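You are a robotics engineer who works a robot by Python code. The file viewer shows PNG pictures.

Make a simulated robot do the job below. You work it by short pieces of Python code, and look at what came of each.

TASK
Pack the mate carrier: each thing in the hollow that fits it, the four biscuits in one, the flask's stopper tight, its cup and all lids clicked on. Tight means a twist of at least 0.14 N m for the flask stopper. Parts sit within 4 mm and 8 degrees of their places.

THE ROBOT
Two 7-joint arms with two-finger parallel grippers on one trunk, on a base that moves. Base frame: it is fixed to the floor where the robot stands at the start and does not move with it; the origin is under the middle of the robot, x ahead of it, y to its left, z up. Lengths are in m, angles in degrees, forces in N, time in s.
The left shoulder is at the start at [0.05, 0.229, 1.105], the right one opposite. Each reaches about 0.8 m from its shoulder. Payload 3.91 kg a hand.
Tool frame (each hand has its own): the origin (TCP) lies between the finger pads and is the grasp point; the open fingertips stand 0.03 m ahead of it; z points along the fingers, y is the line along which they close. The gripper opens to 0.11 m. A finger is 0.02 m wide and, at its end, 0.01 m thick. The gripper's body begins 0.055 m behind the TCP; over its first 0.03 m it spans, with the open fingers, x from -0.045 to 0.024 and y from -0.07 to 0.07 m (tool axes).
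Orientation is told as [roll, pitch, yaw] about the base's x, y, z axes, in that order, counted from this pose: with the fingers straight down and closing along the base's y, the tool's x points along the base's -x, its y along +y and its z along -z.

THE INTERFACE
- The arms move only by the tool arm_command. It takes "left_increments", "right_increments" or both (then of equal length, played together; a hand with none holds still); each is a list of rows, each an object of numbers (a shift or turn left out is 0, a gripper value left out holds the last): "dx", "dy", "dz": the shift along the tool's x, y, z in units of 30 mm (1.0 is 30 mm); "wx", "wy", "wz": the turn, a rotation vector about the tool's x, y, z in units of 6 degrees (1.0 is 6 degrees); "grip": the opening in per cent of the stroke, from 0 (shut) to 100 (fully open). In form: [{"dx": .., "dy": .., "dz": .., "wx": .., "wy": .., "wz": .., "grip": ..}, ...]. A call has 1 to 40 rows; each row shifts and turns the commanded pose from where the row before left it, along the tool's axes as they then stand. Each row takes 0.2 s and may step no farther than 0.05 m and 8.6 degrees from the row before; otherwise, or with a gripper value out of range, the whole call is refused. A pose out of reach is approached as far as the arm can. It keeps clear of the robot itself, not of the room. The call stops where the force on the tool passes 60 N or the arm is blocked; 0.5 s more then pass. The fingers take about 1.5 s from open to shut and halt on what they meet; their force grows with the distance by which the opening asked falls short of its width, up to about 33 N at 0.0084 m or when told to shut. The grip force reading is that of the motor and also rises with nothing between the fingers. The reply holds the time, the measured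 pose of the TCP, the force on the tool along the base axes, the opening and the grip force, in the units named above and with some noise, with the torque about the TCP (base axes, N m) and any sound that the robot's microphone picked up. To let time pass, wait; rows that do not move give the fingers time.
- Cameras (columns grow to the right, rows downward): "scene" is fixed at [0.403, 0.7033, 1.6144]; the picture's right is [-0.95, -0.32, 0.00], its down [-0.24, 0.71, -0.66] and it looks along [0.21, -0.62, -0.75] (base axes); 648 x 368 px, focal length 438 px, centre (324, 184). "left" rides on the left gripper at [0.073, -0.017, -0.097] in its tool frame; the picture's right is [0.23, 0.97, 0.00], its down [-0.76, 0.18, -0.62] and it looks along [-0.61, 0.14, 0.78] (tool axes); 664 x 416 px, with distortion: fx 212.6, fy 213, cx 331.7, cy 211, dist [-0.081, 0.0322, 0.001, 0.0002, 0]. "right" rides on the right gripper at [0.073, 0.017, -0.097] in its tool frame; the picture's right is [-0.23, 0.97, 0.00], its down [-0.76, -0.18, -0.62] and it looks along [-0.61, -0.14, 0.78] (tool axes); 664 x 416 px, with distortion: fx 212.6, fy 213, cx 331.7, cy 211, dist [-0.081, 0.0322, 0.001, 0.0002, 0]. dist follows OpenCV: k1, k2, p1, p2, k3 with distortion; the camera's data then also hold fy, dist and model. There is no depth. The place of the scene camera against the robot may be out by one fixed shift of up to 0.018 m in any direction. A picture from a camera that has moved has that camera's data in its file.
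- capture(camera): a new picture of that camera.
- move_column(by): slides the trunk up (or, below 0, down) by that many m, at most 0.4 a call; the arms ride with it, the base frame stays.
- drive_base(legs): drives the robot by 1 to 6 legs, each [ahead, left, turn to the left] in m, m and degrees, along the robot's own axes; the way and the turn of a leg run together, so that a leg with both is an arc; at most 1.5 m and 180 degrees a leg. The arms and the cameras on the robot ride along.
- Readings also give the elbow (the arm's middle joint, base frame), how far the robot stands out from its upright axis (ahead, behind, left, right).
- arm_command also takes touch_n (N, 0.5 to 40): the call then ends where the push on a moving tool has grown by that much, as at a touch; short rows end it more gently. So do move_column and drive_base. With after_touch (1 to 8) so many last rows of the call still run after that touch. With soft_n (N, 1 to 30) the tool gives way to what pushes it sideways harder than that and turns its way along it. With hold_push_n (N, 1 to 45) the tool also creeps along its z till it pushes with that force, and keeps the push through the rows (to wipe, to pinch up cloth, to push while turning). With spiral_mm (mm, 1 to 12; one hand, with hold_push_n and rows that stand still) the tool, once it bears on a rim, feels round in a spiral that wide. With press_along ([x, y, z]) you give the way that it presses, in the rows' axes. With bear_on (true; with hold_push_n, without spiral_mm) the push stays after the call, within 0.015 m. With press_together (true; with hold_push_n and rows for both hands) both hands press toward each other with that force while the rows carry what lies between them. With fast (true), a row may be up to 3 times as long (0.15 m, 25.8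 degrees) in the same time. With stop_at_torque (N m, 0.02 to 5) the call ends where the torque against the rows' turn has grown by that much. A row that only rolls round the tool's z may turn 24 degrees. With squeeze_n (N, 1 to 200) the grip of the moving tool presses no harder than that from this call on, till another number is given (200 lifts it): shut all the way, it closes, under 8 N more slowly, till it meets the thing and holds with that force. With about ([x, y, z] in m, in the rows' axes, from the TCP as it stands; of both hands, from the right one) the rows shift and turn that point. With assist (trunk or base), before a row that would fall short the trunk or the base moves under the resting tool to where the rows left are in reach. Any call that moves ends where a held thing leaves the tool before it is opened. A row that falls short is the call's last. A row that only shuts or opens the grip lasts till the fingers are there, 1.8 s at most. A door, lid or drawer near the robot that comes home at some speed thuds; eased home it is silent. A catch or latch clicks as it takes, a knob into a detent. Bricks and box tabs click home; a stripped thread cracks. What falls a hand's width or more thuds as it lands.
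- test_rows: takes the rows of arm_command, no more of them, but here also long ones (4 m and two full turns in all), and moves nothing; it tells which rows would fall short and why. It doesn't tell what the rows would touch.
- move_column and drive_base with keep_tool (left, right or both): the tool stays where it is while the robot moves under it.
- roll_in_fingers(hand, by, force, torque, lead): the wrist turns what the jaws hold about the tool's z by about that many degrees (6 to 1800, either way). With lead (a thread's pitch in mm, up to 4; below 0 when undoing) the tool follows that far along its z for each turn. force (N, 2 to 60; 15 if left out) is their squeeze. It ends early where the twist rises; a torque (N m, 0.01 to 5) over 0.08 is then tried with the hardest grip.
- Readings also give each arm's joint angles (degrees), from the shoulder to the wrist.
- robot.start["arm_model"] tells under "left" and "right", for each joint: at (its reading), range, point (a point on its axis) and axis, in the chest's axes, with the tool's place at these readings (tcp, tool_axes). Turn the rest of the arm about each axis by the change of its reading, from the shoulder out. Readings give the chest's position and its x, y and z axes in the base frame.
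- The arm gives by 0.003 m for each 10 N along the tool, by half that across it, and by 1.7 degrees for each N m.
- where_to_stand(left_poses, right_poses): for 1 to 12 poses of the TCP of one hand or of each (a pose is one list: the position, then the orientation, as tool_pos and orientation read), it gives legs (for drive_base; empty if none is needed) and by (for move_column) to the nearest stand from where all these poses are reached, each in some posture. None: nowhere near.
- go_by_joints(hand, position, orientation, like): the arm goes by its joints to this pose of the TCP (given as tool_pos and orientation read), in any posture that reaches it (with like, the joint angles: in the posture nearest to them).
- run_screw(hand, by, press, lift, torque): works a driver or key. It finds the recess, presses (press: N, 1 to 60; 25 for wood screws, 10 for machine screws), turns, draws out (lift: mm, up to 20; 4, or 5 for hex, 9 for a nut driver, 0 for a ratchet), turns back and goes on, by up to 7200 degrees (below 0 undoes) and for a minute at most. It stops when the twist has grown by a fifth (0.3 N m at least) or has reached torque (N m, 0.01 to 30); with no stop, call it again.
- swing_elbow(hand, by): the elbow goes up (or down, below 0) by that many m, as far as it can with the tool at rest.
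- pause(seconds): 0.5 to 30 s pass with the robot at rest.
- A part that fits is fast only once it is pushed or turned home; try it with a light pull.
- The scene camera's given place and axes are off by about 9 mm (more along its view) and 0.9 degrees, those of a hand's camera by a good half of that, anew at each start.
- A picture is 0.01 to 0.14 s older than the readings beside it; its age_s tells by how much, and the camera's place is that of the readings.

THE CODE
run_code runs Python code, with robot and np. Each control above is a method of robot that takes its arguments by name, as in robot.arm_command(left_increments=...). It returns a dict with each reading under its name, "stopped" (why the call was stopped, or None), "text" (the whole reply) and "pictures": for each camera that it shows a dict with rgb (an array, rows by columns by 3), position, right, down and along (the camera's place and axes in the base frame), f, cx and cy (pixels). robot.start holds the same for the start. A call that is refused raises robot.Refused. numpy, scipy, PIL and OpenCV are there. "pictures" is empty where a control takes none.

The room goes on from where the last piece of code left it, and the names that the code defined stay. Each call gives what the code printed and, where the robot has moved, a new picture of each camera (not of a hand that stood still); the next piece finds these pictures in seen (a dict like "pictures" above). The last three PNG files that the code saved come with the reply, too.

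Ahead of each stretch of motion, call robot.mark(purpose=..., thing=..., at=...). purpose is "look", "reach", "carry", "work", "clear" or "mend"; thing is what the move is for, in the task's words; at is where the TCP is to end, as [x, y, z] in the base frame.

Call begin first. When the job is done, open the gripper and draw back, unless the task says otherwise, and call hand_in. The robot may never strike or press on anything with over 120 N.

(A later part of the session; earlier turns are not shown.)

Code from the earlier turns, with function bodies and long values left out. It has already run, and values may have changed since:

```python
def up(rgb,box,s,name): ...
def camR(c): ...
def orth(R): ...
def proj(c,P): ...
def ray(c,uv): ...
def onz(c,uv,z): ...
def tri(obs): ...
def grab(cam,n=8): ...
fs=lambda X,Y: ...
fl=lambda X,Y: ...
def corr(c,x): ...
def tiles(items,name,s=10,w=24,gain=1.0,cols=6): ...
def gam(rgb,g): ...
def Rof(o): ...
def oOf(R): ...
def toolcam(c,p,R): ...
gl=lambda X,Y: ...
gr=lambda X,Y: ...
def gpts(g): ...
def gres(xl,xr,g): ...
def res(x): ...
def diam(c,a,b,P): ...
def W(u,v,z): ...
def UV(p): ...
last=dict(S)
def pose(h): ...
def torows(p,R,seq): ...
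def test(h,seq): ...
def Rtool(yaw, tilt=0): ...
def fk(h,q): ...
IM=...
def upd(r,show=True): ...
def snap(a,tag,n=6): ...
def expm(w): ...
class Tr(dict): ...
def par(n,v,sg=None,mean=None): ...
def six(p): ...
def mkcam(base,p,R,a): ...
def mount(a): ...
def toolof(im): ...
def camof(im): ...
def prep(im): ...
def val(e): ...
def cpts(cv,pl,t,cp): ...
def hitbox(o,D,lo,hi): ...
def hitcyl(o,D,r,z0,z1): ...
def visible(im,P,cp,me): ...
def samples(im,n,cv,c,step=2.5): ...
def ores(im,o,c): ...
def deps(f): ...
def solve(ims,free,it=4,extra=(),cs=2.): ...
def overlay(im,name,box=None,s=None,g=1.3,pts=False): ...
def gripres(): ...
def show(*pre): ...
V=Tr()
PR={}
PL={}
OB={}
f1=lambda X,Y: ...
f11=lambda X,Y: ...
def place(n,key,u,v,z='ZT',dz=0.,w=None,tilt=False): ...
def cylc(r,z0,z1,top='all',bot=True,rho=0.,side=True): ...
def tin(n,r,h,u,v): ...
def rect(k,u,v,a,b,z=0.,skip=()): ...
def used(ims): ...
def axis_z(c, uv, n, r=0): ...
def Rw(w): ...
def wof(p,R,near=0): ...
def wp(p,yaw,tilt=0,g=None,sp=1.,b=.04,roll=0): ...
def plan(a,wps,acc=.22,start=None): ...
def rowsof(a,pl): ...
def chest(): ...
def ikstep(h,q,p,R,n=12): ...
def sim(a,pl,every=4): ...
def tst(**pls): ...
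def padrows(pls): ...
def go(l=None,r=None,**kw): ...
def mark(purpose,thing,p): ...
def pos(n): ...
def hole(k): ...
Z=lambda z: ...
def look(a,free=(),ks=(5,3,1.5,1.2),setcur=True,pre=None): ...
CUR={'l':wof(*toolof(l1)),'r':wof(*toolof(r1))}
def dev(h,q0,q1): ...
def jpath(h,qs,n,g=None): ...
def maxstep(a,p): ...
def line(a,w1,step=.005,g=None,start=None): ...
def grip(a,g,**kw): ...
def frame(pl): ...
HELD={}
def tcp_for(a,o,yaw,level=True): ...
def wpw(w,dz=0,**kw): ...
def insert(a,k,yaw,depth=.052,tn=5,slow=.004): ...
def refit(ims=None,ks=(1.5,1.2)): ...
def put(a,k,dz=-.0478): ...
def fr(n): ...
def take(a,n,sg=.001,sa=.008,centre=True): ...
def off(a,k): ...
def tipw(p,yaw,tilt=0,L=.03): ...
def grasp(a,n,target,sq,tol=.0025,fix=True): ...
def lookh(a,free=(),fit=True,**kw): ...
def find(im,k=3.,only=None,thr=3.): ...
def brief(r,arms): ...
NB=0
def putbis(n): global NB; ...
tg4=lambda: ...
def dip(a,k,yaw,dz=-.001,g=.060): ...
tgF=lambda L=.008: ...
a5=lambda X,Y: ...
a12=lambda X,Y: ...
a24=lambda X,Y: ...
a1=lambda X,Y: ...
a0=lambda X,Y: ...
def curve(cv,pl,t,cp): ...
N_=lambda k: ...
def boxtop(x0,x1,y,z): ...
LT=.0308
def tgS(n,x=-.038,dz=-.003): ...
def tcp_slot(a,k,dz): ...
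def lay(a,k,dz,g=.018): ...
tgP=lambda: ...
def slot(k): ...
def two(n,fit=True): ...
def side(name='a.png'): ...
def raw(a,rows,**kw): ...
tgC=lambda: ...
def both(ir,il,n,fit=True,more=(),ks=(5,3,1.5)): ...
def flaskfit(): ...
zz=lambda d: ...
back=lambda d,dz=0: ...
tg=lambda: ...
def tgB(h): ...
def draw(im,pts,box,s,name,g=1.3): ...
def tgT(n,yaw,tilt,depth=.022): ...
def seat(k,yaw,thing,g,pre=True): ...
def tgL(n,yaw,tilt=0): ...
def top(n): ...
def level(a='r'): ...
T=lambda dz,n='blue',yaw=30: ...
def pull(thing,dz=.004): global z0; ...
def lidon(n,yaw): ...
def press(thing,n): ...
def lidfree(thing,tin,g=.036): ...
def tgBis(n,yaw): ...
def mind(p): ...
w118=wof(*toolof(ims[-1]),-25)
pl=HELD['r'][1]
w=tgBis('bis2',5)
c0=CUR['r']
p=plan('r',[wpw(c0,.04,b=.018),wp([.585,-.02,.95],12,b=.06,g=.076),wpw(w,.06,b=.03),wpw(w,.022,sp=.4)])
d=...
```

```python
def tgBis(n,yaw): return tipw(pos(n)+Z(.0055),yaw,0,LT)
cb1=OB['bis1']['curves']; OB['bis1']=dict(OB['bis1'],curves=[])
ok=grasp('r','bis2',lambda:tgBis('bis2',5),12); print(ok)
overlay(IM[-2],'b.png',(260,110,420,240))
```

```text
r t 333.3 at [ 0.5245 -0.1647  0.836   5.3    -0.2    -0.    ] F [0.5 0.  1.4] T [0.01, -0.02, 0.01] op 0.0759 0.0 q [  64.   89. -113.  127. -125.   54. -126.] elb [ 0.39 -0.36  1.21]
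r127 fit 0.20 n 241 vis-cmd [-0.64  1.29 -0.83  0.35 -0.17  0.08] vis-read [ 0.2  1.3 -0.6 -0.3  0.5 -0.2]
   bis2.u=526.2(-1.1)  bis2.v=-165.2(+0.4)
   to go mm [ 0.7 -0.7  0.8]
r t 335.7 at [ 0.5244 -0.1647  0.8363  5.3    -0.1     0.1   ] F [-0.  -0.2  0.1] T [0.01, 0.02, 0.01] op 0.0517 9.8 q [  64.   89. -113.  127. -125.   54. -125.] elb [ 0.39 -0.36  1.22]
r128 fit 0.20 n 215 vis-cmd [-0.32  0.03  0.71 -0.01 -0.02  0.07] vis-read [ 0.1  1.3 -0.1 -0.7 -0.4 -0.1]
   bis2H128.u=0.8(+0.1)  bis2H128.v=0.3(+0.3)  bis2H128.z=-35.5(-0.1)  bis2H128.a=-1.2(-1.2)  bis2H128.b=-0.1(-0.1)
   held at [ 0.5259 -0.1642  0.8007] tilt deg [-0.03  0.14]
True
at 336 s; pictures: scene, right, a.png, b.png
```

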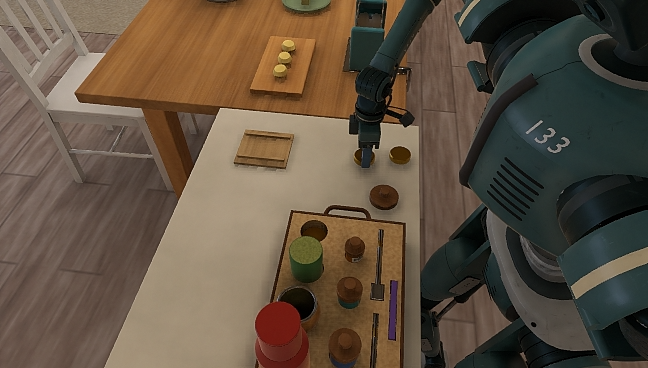

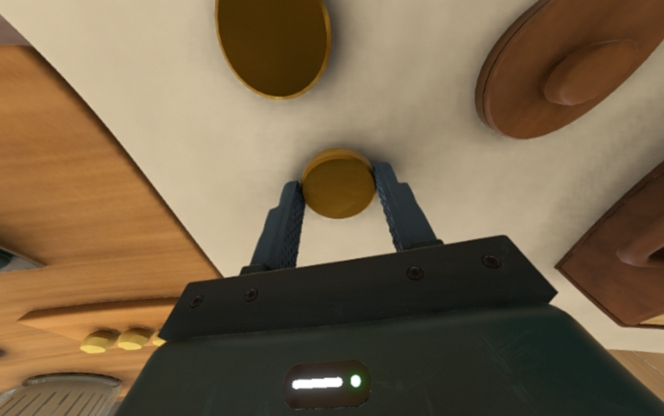

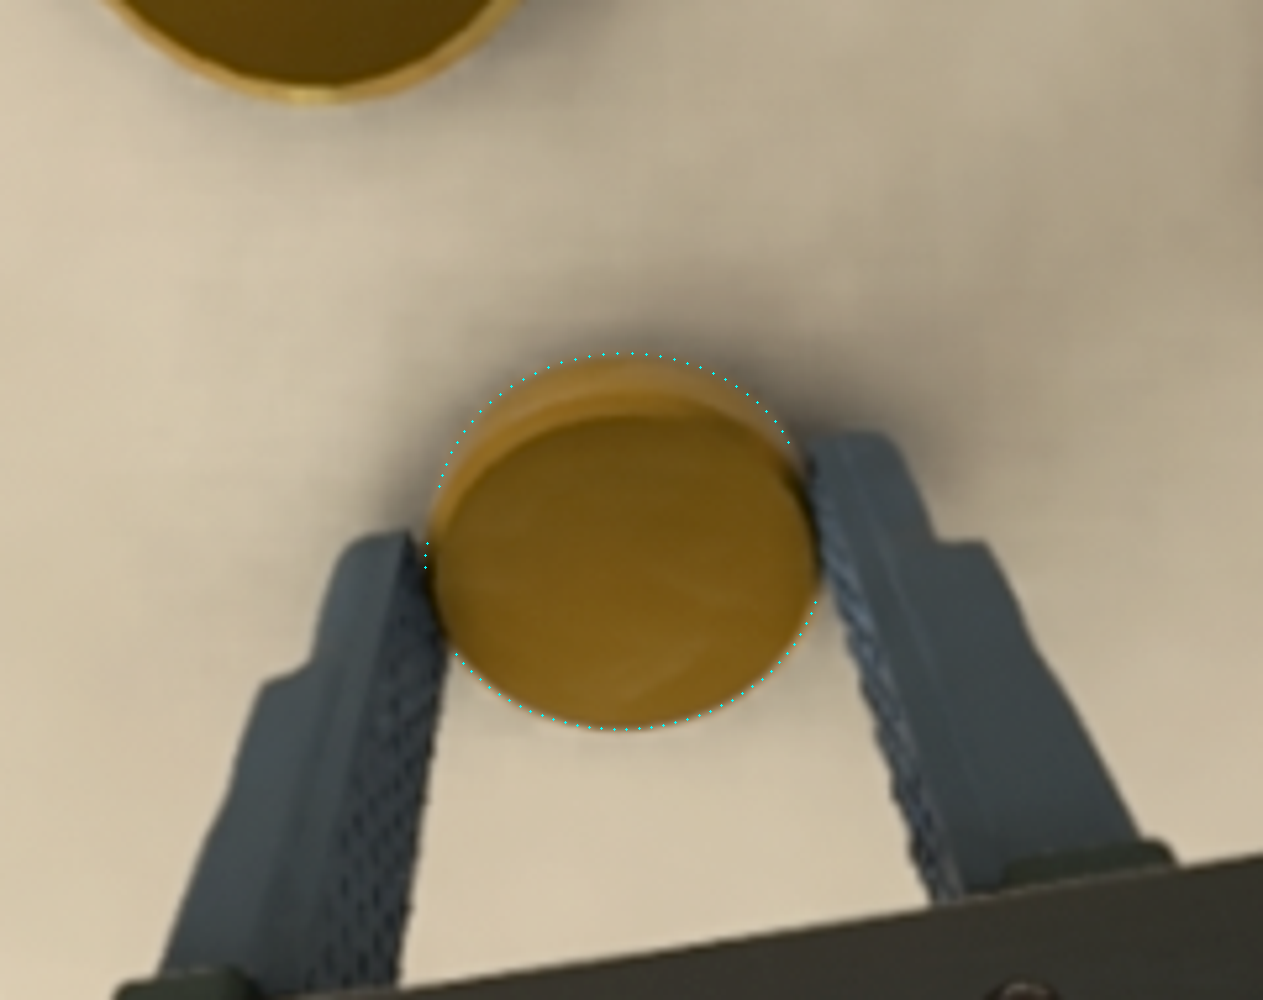

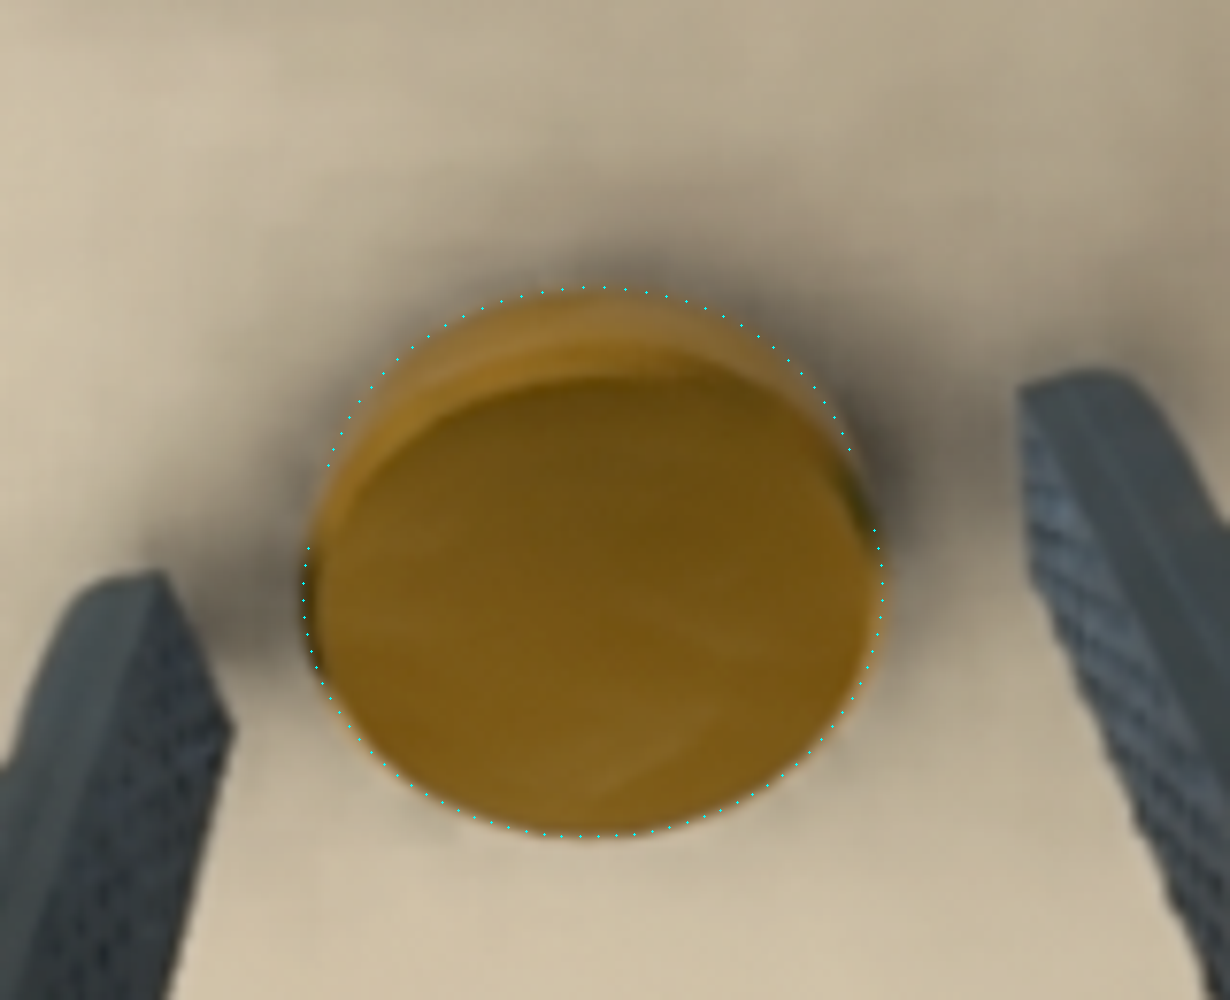

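```python
level()
w=tcp_for('r',hole('h1')+Z(.008),45,level=False); c0=CUR['r']; print(w)
p=plan('r',[wpw(c0,.055,b=.03),wp([.595,-.02,.935],25,b=.05),wpw(w,.025,b=.02,sp=.6),wpw(w,sp=.35)]); mind(p); sim('r',p)
if tst(r=p):
    mark('carry','biscuit',tcp_for('r',hole('h1')+Z(-.002),45))
    r=go(r=p); im=lookh('r',fit=False); d=off('r','h1'); overlay(im,'a.png',(240,90,440,250))
```

```text
[ 0.6133  0.1039  0.9007 45.     -0.1659  0.0824]
shoulder-wrist [0.303 0.293 0.279 0.27  0.271 0.278 0.287 0.297 0.307 0.318 0.33  0.343 0.353 0.358 0.36 ]
r 3 [ 0.539 -0.135  0.9    9.316 -0.148  0.124] q [  71.   90. -106.  135. -117.   66. -129.] elbow [ 0.39 -0.36  1.22] err 0.000
r 7 [ 0.594 -0.009  0.932 26.976 -0.033  0.019] q [  77.   62. -100.  129. -109.   78. -127.] elbow [ 0.52 -0.29  1.19] err 0.000
r 11 [ 0.611  0.089  0.926 42.646 -0.146  0.073] q [  78.   42.  -99.  119. -107.   80. -133.] elbow [ 0.59 -0.2   1.18] err 0.000
r 14 [ 0.613  0.104  0.901 45.    -0.166  0.082] q [  75.   38. -101.  115. -110.   77. -134.] elbow [ 0.6  -0.19  1.16] err 0.000
test: [15] every row is in reach
r t 339.1 at [ 0.6147  0.103   0.9037 44.6    -0.4    -0.4   ] F [-0.3 -0.3  0.1] T [0.02, 0.03, 0.01] op 0.0517 10.0 q [  78.   38. -104.  116. -108.   74. -134.] elb [ 0.6  -0.19  1.18]
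r129 fit 0.09 n 404 vis-cmd [ 2.44 -1.66  1.31 -0.39 -0.47 -0.48] vis-read [ 0.7 -0.4 -0.5  2.4 -1.2 -0.3]
   held at [0.6161 0.1034 0.8665] tilt deg [ 0.01 -0.67]
   off mm [ 2.44 -1.25  9.33]
at 339 s; pictures: scene, right, a.png
```

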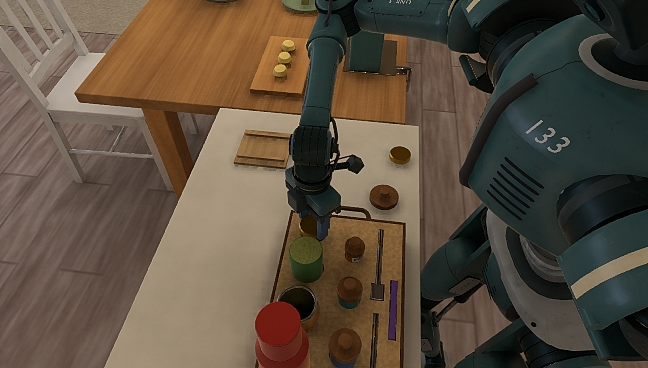

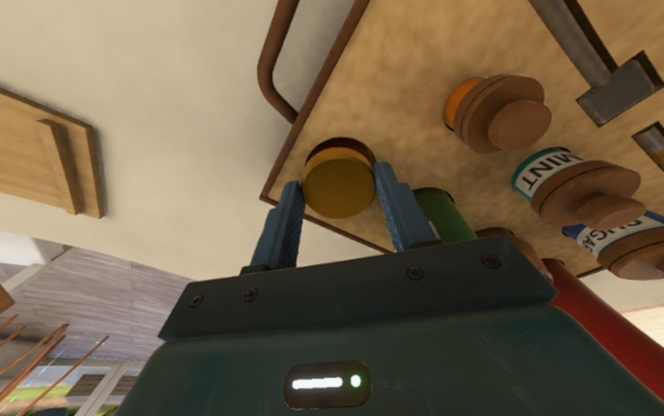

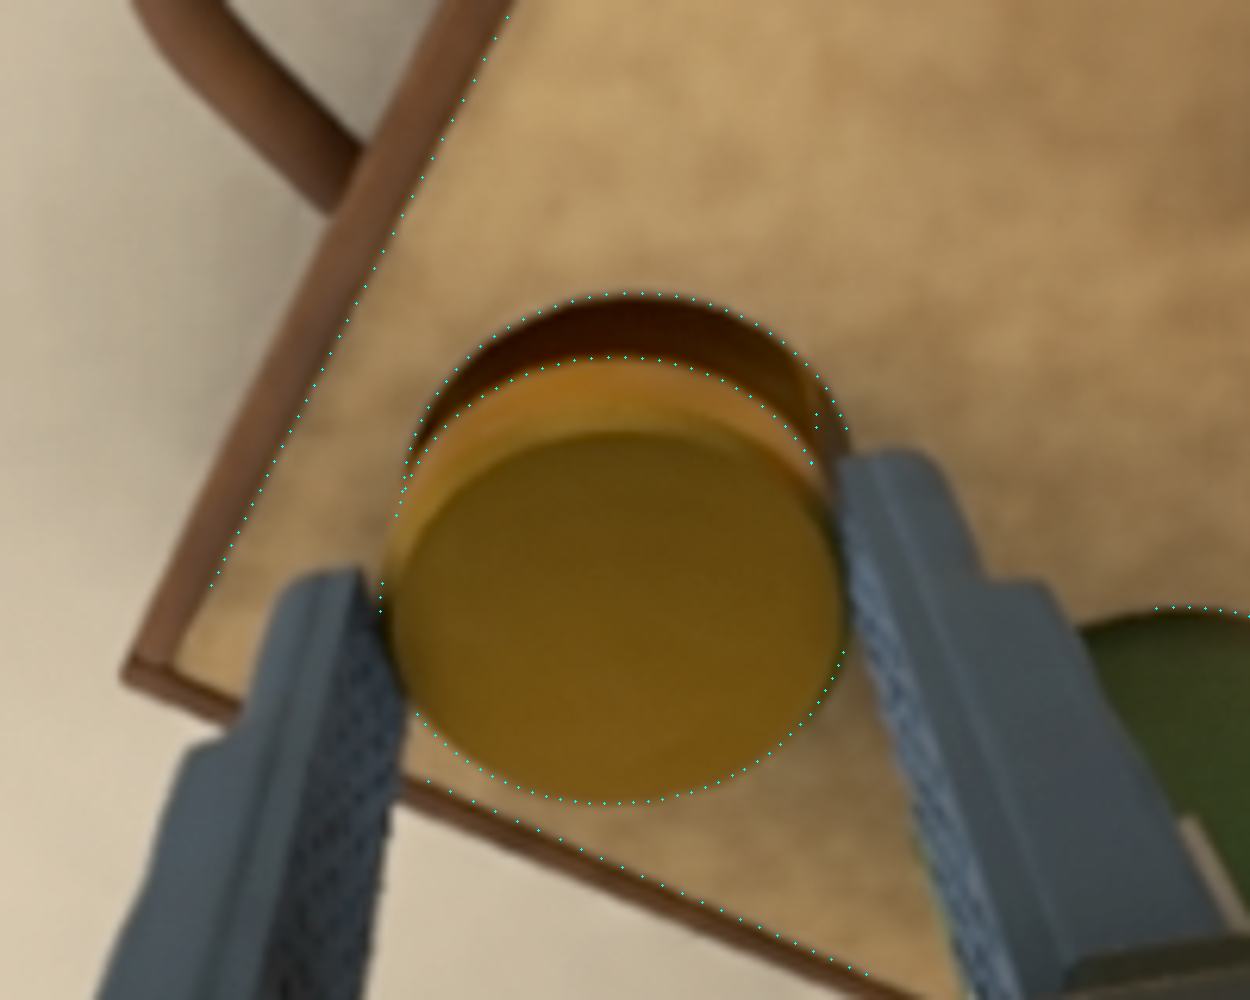

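```python
def half(w,k=.4): CUR['r']=w+k*(CUR['r']-w)
half(w)
go(r=line('r',tcp_for('r',hole('h1')+Z(.0035),45,level=False),.003),touch_n=3); lookh('r',fit=False); d=off('r','h1')
if np.linalg.norm(d[:2])<.002: print(dip('r','h1',45,dz=-.0025,g=.060), last.get('heard'))
```

```text
r t 340.0 at [ 0.6143  0.1043  0.8978 45.1    -0.2    -0.    ] F [-0.   0.5  0.1] T [0.01, 0.02, 0.02] op 0.0517 9.6 q [  78.   38. -105.  115. -109.   74. -134.] elb [ 0.6  -0.19  1.18]
r130 fit 0.09 n 388 vis-cmd [ 0.84 -0.67  0.87  0.09 -0.21 -0.09] vis-read [ 0.2 -0.2  0.4  0.9 -1.4 -0.2]
   held at [0.6146 0.1041 0.8616] tilt deg [-0.09 -0.21]
   off mm [ 0.89 -0.54  4.38]
r t 341.5 at [ 0.6115  0.1041  0.891  45.1    -0.2    -0.    ] F [-0.2 -0.4  0.4] T [0.01, 0.01, 0.01] op 0.0517 9.7 q [  77.   37. -105.  115. -110.   74. -134.] elb [ 0.6  -0.19  1.17]
r131 fit 0.09 n 364 vis-cmd [-0.01 -0.43  0.79  0.13 -0.16 -0.08] vis-read [ 0.8 -0.5  0.4  1.5 -1.  -0.2]
   held at [0.6137 0.1043 0.8555] tilt deg [-0.06 -0.17]
   off mm [ 0.03 -0.32 -1.71]
r t 342.0 at [ 0.6115  0.1041  0.8909 44.8    -0.1     0.3   ] F [-0.1 -0.3 -0.1] T [-0.01, 0.01, 0.05] op 0.0596 0.0 q [  77.   37. -105.  115. -110.   74. -133.] elb [ 0.6  -0.18  1.17]
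r132 fit 0.09 n 415 vis-cmd [ 0.01  0.   -0.09 -0.38  0.19  0.28] vis-read [ 0.8 -0.   0.1  0.4  0.2 -1.1]
bis2C.dz=-22.3(0.6)  bis2C.u=616.1(0.5)  bis2C.v=106.1(0.3)
True snap
at 342 s; pictures: scene, right, a.png, b.png
```

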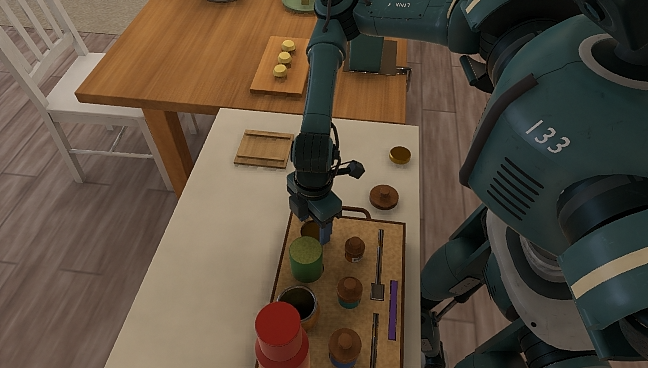

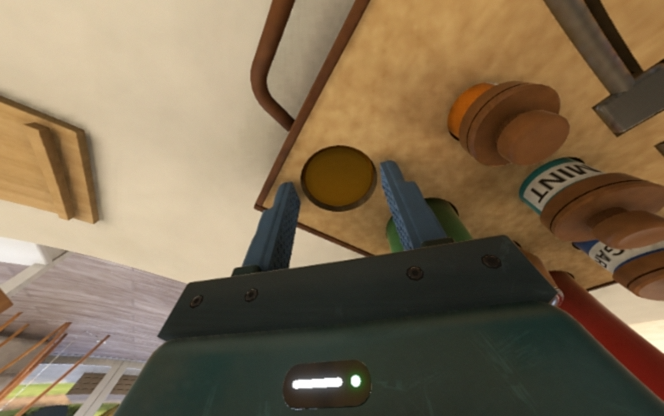

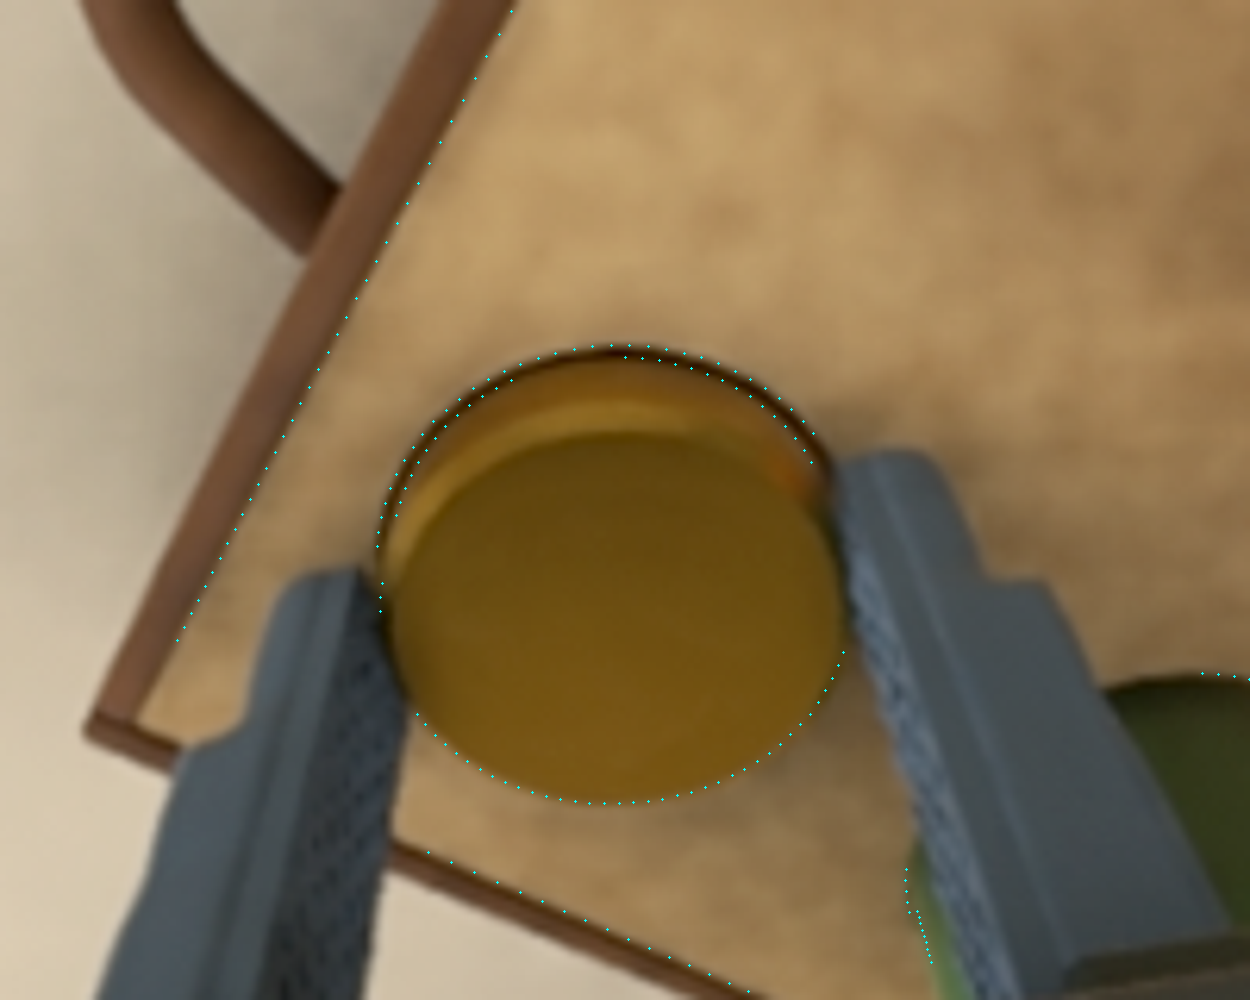

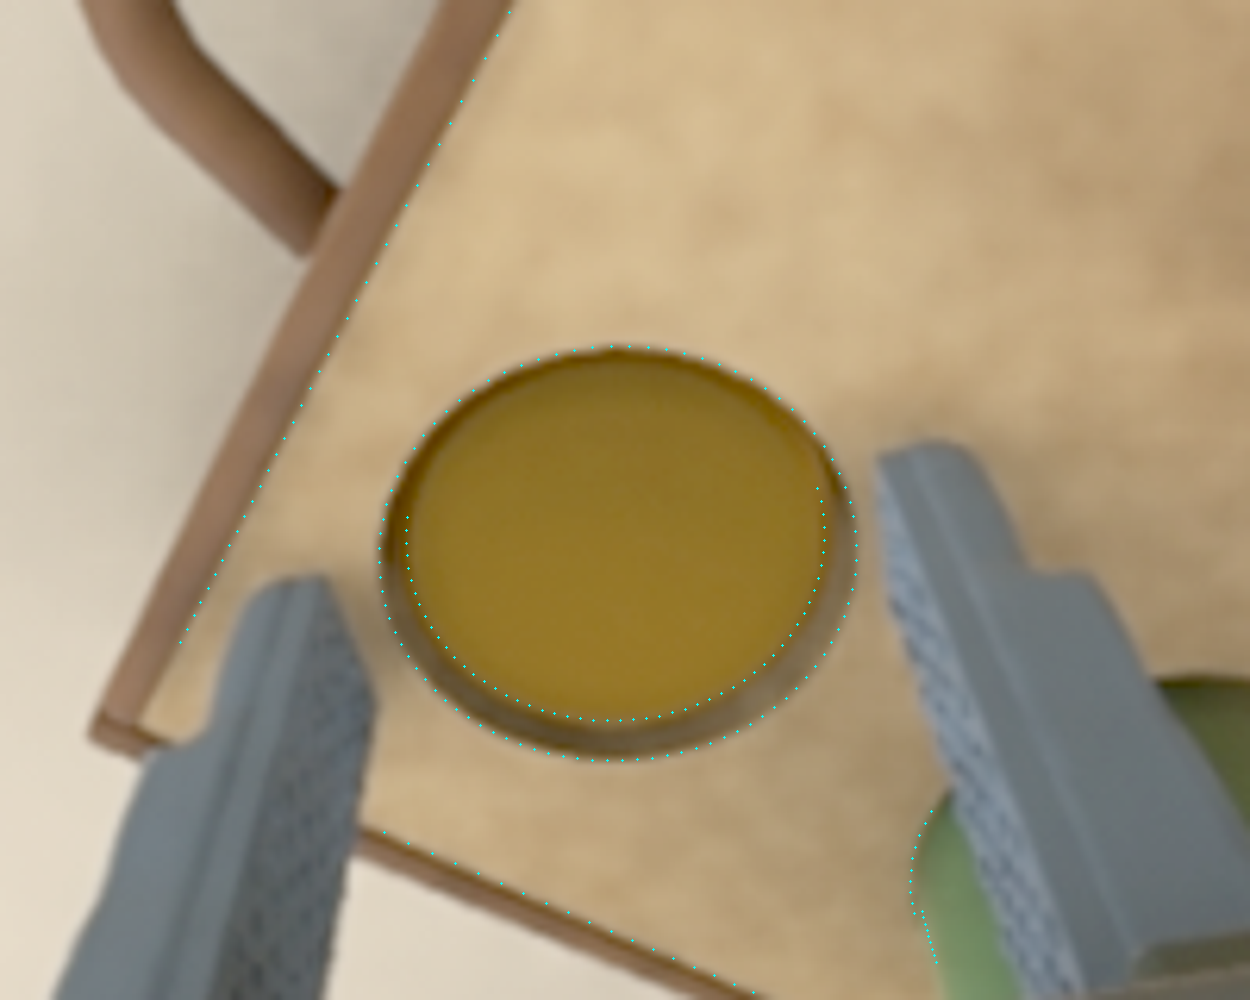

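```python
last.pop('heard',None); OB['bis1']=dict(OB['bis1'],curves=cb1)
for n in ('bis2','bis3','bis4'): OB[n]=dict(OB[n],curves=[])
w=tgBis('bis1',-5); c0=CUR['r']
p=plan('r',[wpw(c0,.035,b=.018),wp([.585,-.05,.918],22,b=.06),wp([.49,-.165,.882],2,b=.03,g=.076),wpw(w,.032,b=.008,sp=.6),wpw(w,.02,sp=.35)]); mind(p); sim('r',p,3)
if tst(r=p):
    mark('reach','biscuit',w)
    r=go(r=p); im=look('r',free=fr('bis1')+fr('lidL')); overlay(im,'b.png'); d=tgBis('bis1',-5)-CUR['r']; print(d.round(4))
```

```text
shoulder-wrist [0.361 0.355 0.341 0.324 0.307 0.292 0.278 0.265 0.257 0.254 0.251 0.247 0.245 0.249 0.253]
r 2 [ 0.61   0.086  0.925 42.198 -0.125  0.252] q [  81.   42. -103.  120. -106.   77. -132.] elbow [ 0.59 -0.2   1.19] err 0.000
r 5 [ 0.586 -0.027  0.918 25.267 -0.025  0.051] q [  79.   65. -106.  130. -111.   74. -127.] elbow [ 0.51 -0.3   1.2 ] err 0.000
r 8 [ 0.521 -0.128  0.894  8.493  0.     0.   ] q [  73.   90. -112.  138. -121.   65. -124.] elbow [ 0.39 -0.36  1.22] err 0.000
r 11 [ 0.459 -0.177  0.874 -2.138  0.     0.   ] q [  68.  105. -119.  140. -130.   55. -121.] elbow [ 0.32 -0.37  1.25] err 0.000
r 14 [ 0.438 -0.185  0.856 -5.     0.     0.   ] q [  66.  105. -125.  139. -137.   50. -116.] elbow [ 0.31 -0.37  1.25] err 0.000
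test: [15] every row is in reach
r t 345.3 at [ 0.4375 -0.1848  0.8572 -4.6     0.3    -0.1   ] F [ 0.1 -0.3 -0.1] T [-0.01, 0.0, 0.0] op 0.0756 0.1 q [  66.  106. -124.  139. -136.   51. -118.] elb [ 0.31 -0.37  1.25]
r133 fit 0.18 n 231 vis-cmd [ 0.2  -0.2   0.17  0.39  0.25  0.03] vis-read [ 0.   0.  -0.8 -1.2  0.4 -0. ]
   bis1.u=438.6(-0.8)  bis1.v=-184.0(-0.4)  lidL.u=472.4(-1.9)  lidL.v=-45.8(-0.8)
[ 0.0005  0.0009 -0.0202 -0.3885 -0.245  -0.0279]
at 345 s; pictures: scene, right, b.png
```

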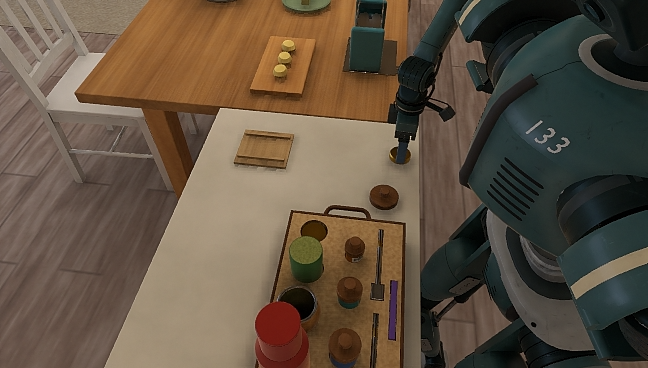

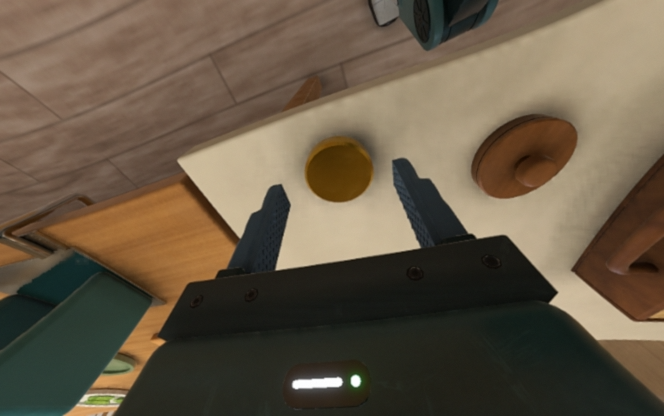

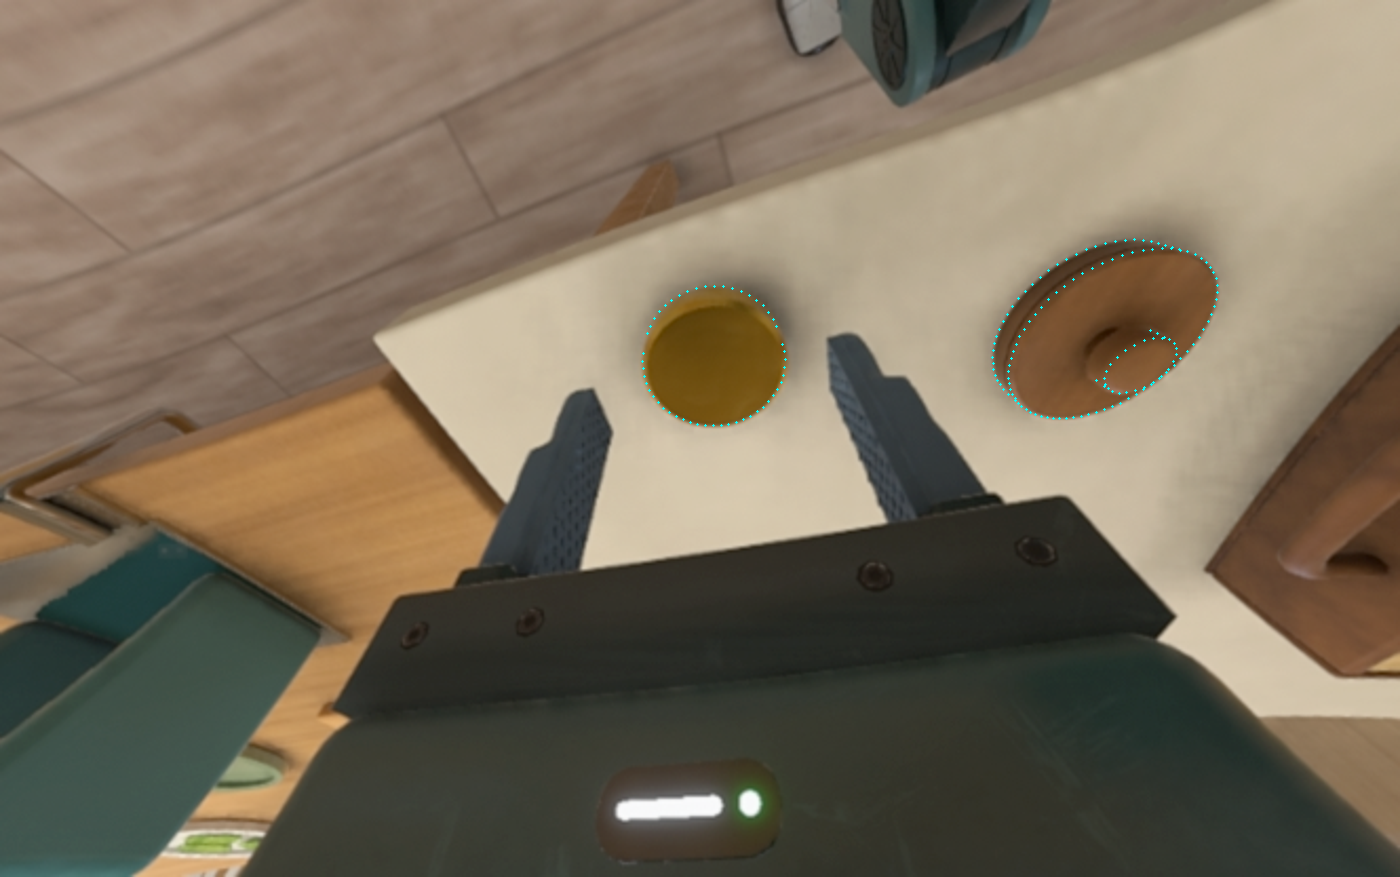

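```python
ok=grasp('r','bis1',lambda:tgBis('bis1',-5)+np.r_[0,0,.001,0,0,0],12); print(ok)
if ok and abs(last['right_opening']-.052)<.002:
    level()
    w=tcp_for('r',hole('h1')+Z(.008),45,level=False); c0=CUR['r']; print(w)
    p=plan('r',[wpw(c0,.028,b=.012),wp([.50,-.165,.885],2,b=.03),wp([.595,-.02,.935],25,b=.05),wpw(w,.025,b=.02,sp=.6),wpw(w,sp=.35)]); mind(p)
    if tst(r=p):
        mark('carry','biscuit',tcp_for('r',hole('h1')+Z(-.004),45))
        r=go(r=p); im=lookh('r',fit=False); d=off('r','h1'); overlay(im,'b.png',(240,90,440,250))
```

```text
r t 346.7 at [ 0.4371 -0.1839  0.8392 -5.2     0.4    -0.1   ] F [ 0.1  0.2 -0.4] T [0.02, -0.01, -0.01] op 0.0756 0.0 q [  65.  102. -127.  136. -139.   48. -113.] elb [ 0.33 -0.37  1.24]
r134 fit 0.20 n 262 vis-cmd [-0.31  0.19  0.8  -0.17  0.29 -0.04] vis-read [ 0.2  0.3 -0.6 -0.4  0.7 -0. ]
   bis1.u=438.4(-1.0)  bis1.v=-184.0(-0.4)
   to go mm [ 0.2 -0.2 -0.8]
r t 349.0 at [ 0.437  -0.1839  0.8391 -5.2     0.4    -0.1   ] F [-0.1 -0.  -0.1] T [-0.02, 0.03, 0.02] op 0.0523 9.7 q [  65.  102. -127.  136. -139.   48. -113.] elb [ 0.33 -0.37  1.24]
r135 fit 0.19 n 246 vis-cmd [-0.28 -0.26  0.47  0.    0.01  0.14] vis-read [ 0.1  0.  -0.1 -3.   1.   0. ]
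   bis1H135.u=0.4(+0.2)  bis1H135.v=0.0(+0.0)  bis1H135.z=-38.0(+0.1)  bis1H135.a=-1.3(-1.3)  bis1H135.b=-9.0(-9.0)
   held at [ 0.4384 -0.1841  0.8006] tilt deg [-0.49  0.21]
True
[ 0.6134  0.1043  0.9032 45.      0.2932 -0.0362]
shoulder-wrist [0.261 0.25  0.249 0.256 0.257 0.261 0.271 0.283 0.295 0.306 0.317 0.33  0.343 0.354 0.359 0.361]
test: [16] every row is in reach
r t 352.7 at [ 0.6138  0.104   0.9037 45.      0.2     0.2   ] F [-0.1 -0.1  0.5] T [0.0, -0.05, -0.02] op 0.0523 9.6 q [  75.   38. -100.  115. -109.   78. -135.] elb [ 0.6  -0.19  1.16]
r136 fit 0.09 n 410 vis-cmd [ 1.14 -0.77  0.23 -0.1  -0.26  0.17] vis-read [ 0.6 -0.1 -0.1  1.6 -0.2 -2.2]
   held at [0.615  0.1039 0.8654] tilt deg [-0.31 -0.06]
   off mm [ 1.35 -0.73  8.23]
at 353 s; pictures: scene, right, a.png, b.png
```

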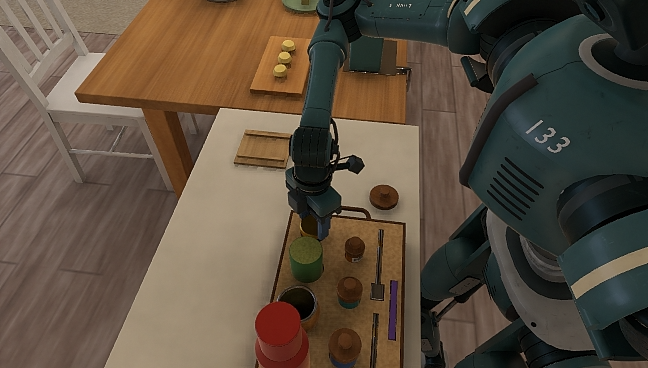

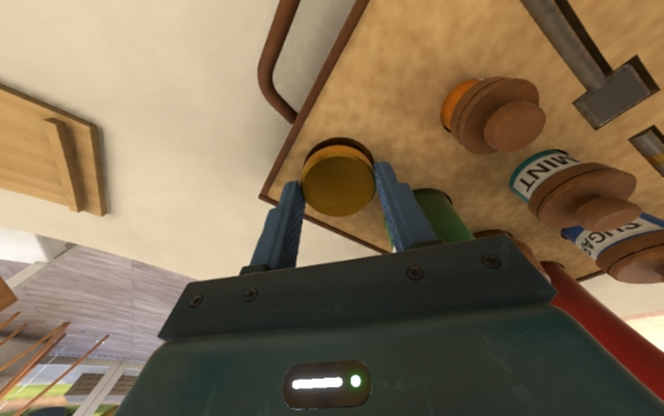

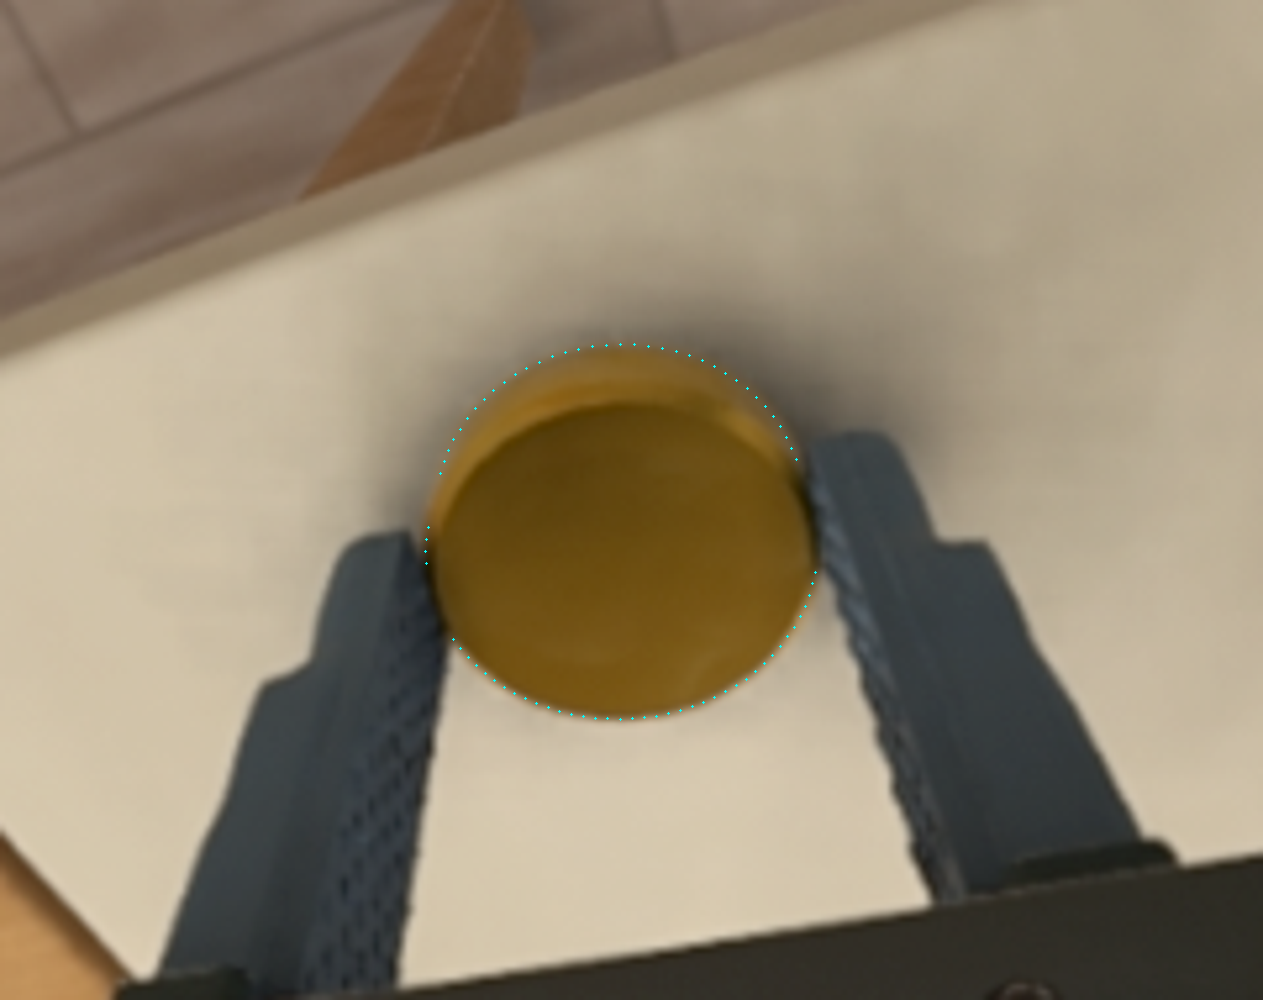

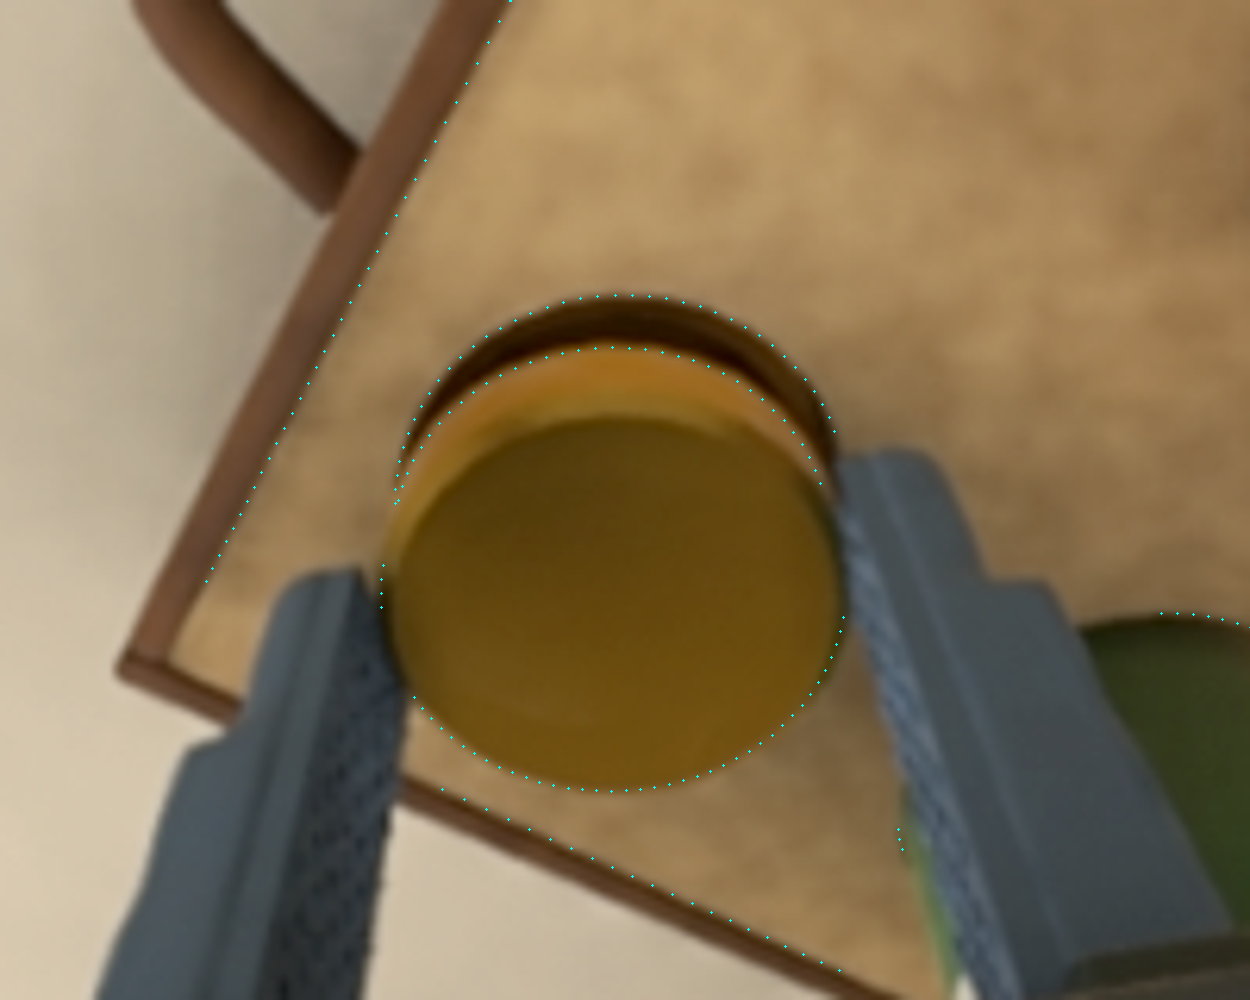

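```python
def putbis(n):
    global NB
    h=hole('h1'); key=n+'C'; place(n,key,h[0],h[1],'ZC',par(key+'.dz',-.006,.003)); PR[key+'.u']=(h[0],.001); PR[key+'.v']=(h[1],.001); NB+=1
    im=IM[-1]; im['pl'][n]=PL[n]
    for k in (3,1.5): find(im,k); solve([im],[key+'.u',key+'.v',key+'.dz'])
    show(key)
half(w,.7)
print(dip('r','h1',45,dz=-.0045,g=.060))
```

```text
r t 354.8 at [ 0.6126  0.1041  0.8921 45.      0.2     0.1   ] F [ 0.3 -0.1  0.5] T [0.03, 0.0, -0.02] op 0.0523 10.3 q [  74.   38. -101.  114. -111.   77. -135.] elb [ 0.6  -0.19  1.16]
r137 fit 0.09 n 363 vis-cmd [ 0.31 -0.52  0.61  0.03 -0.26  0.16] vis-read [ 1.  -0.3 -0.8  1.  -1.   1.4]
   held at [0.6142 0.1042 0.8533] tilt deg [-0.3  -0.07]
   off mm [ 0.51 -0.47 -3.88]
r t 355.3 at [ 0.6126  0.1041  0.8921 45.      0.2     0.1   ] F [-0.1  0.1  0. ] T [-0.01, 0.01, -0.02] op 0.06 0.1 q [  74.   38. -101.  114. -111.   77. -135.] elb [ 0.6  -0.19  1.16]
r138 fit 0.10 n 384 vis-cmd [ 0.02 -0.03 -0.05 -0.01  0.03 -0.02] vis-read [ 1.  -0.3 -0.8  1.  -0.5  1.4]
bis1C.dz=-3.8(0.3)  bis1C.u=614.1(0.2)  bis1C.v=104.9(0.2)
True
at 355 s; pictures: scene, right, a.png, b.png
```

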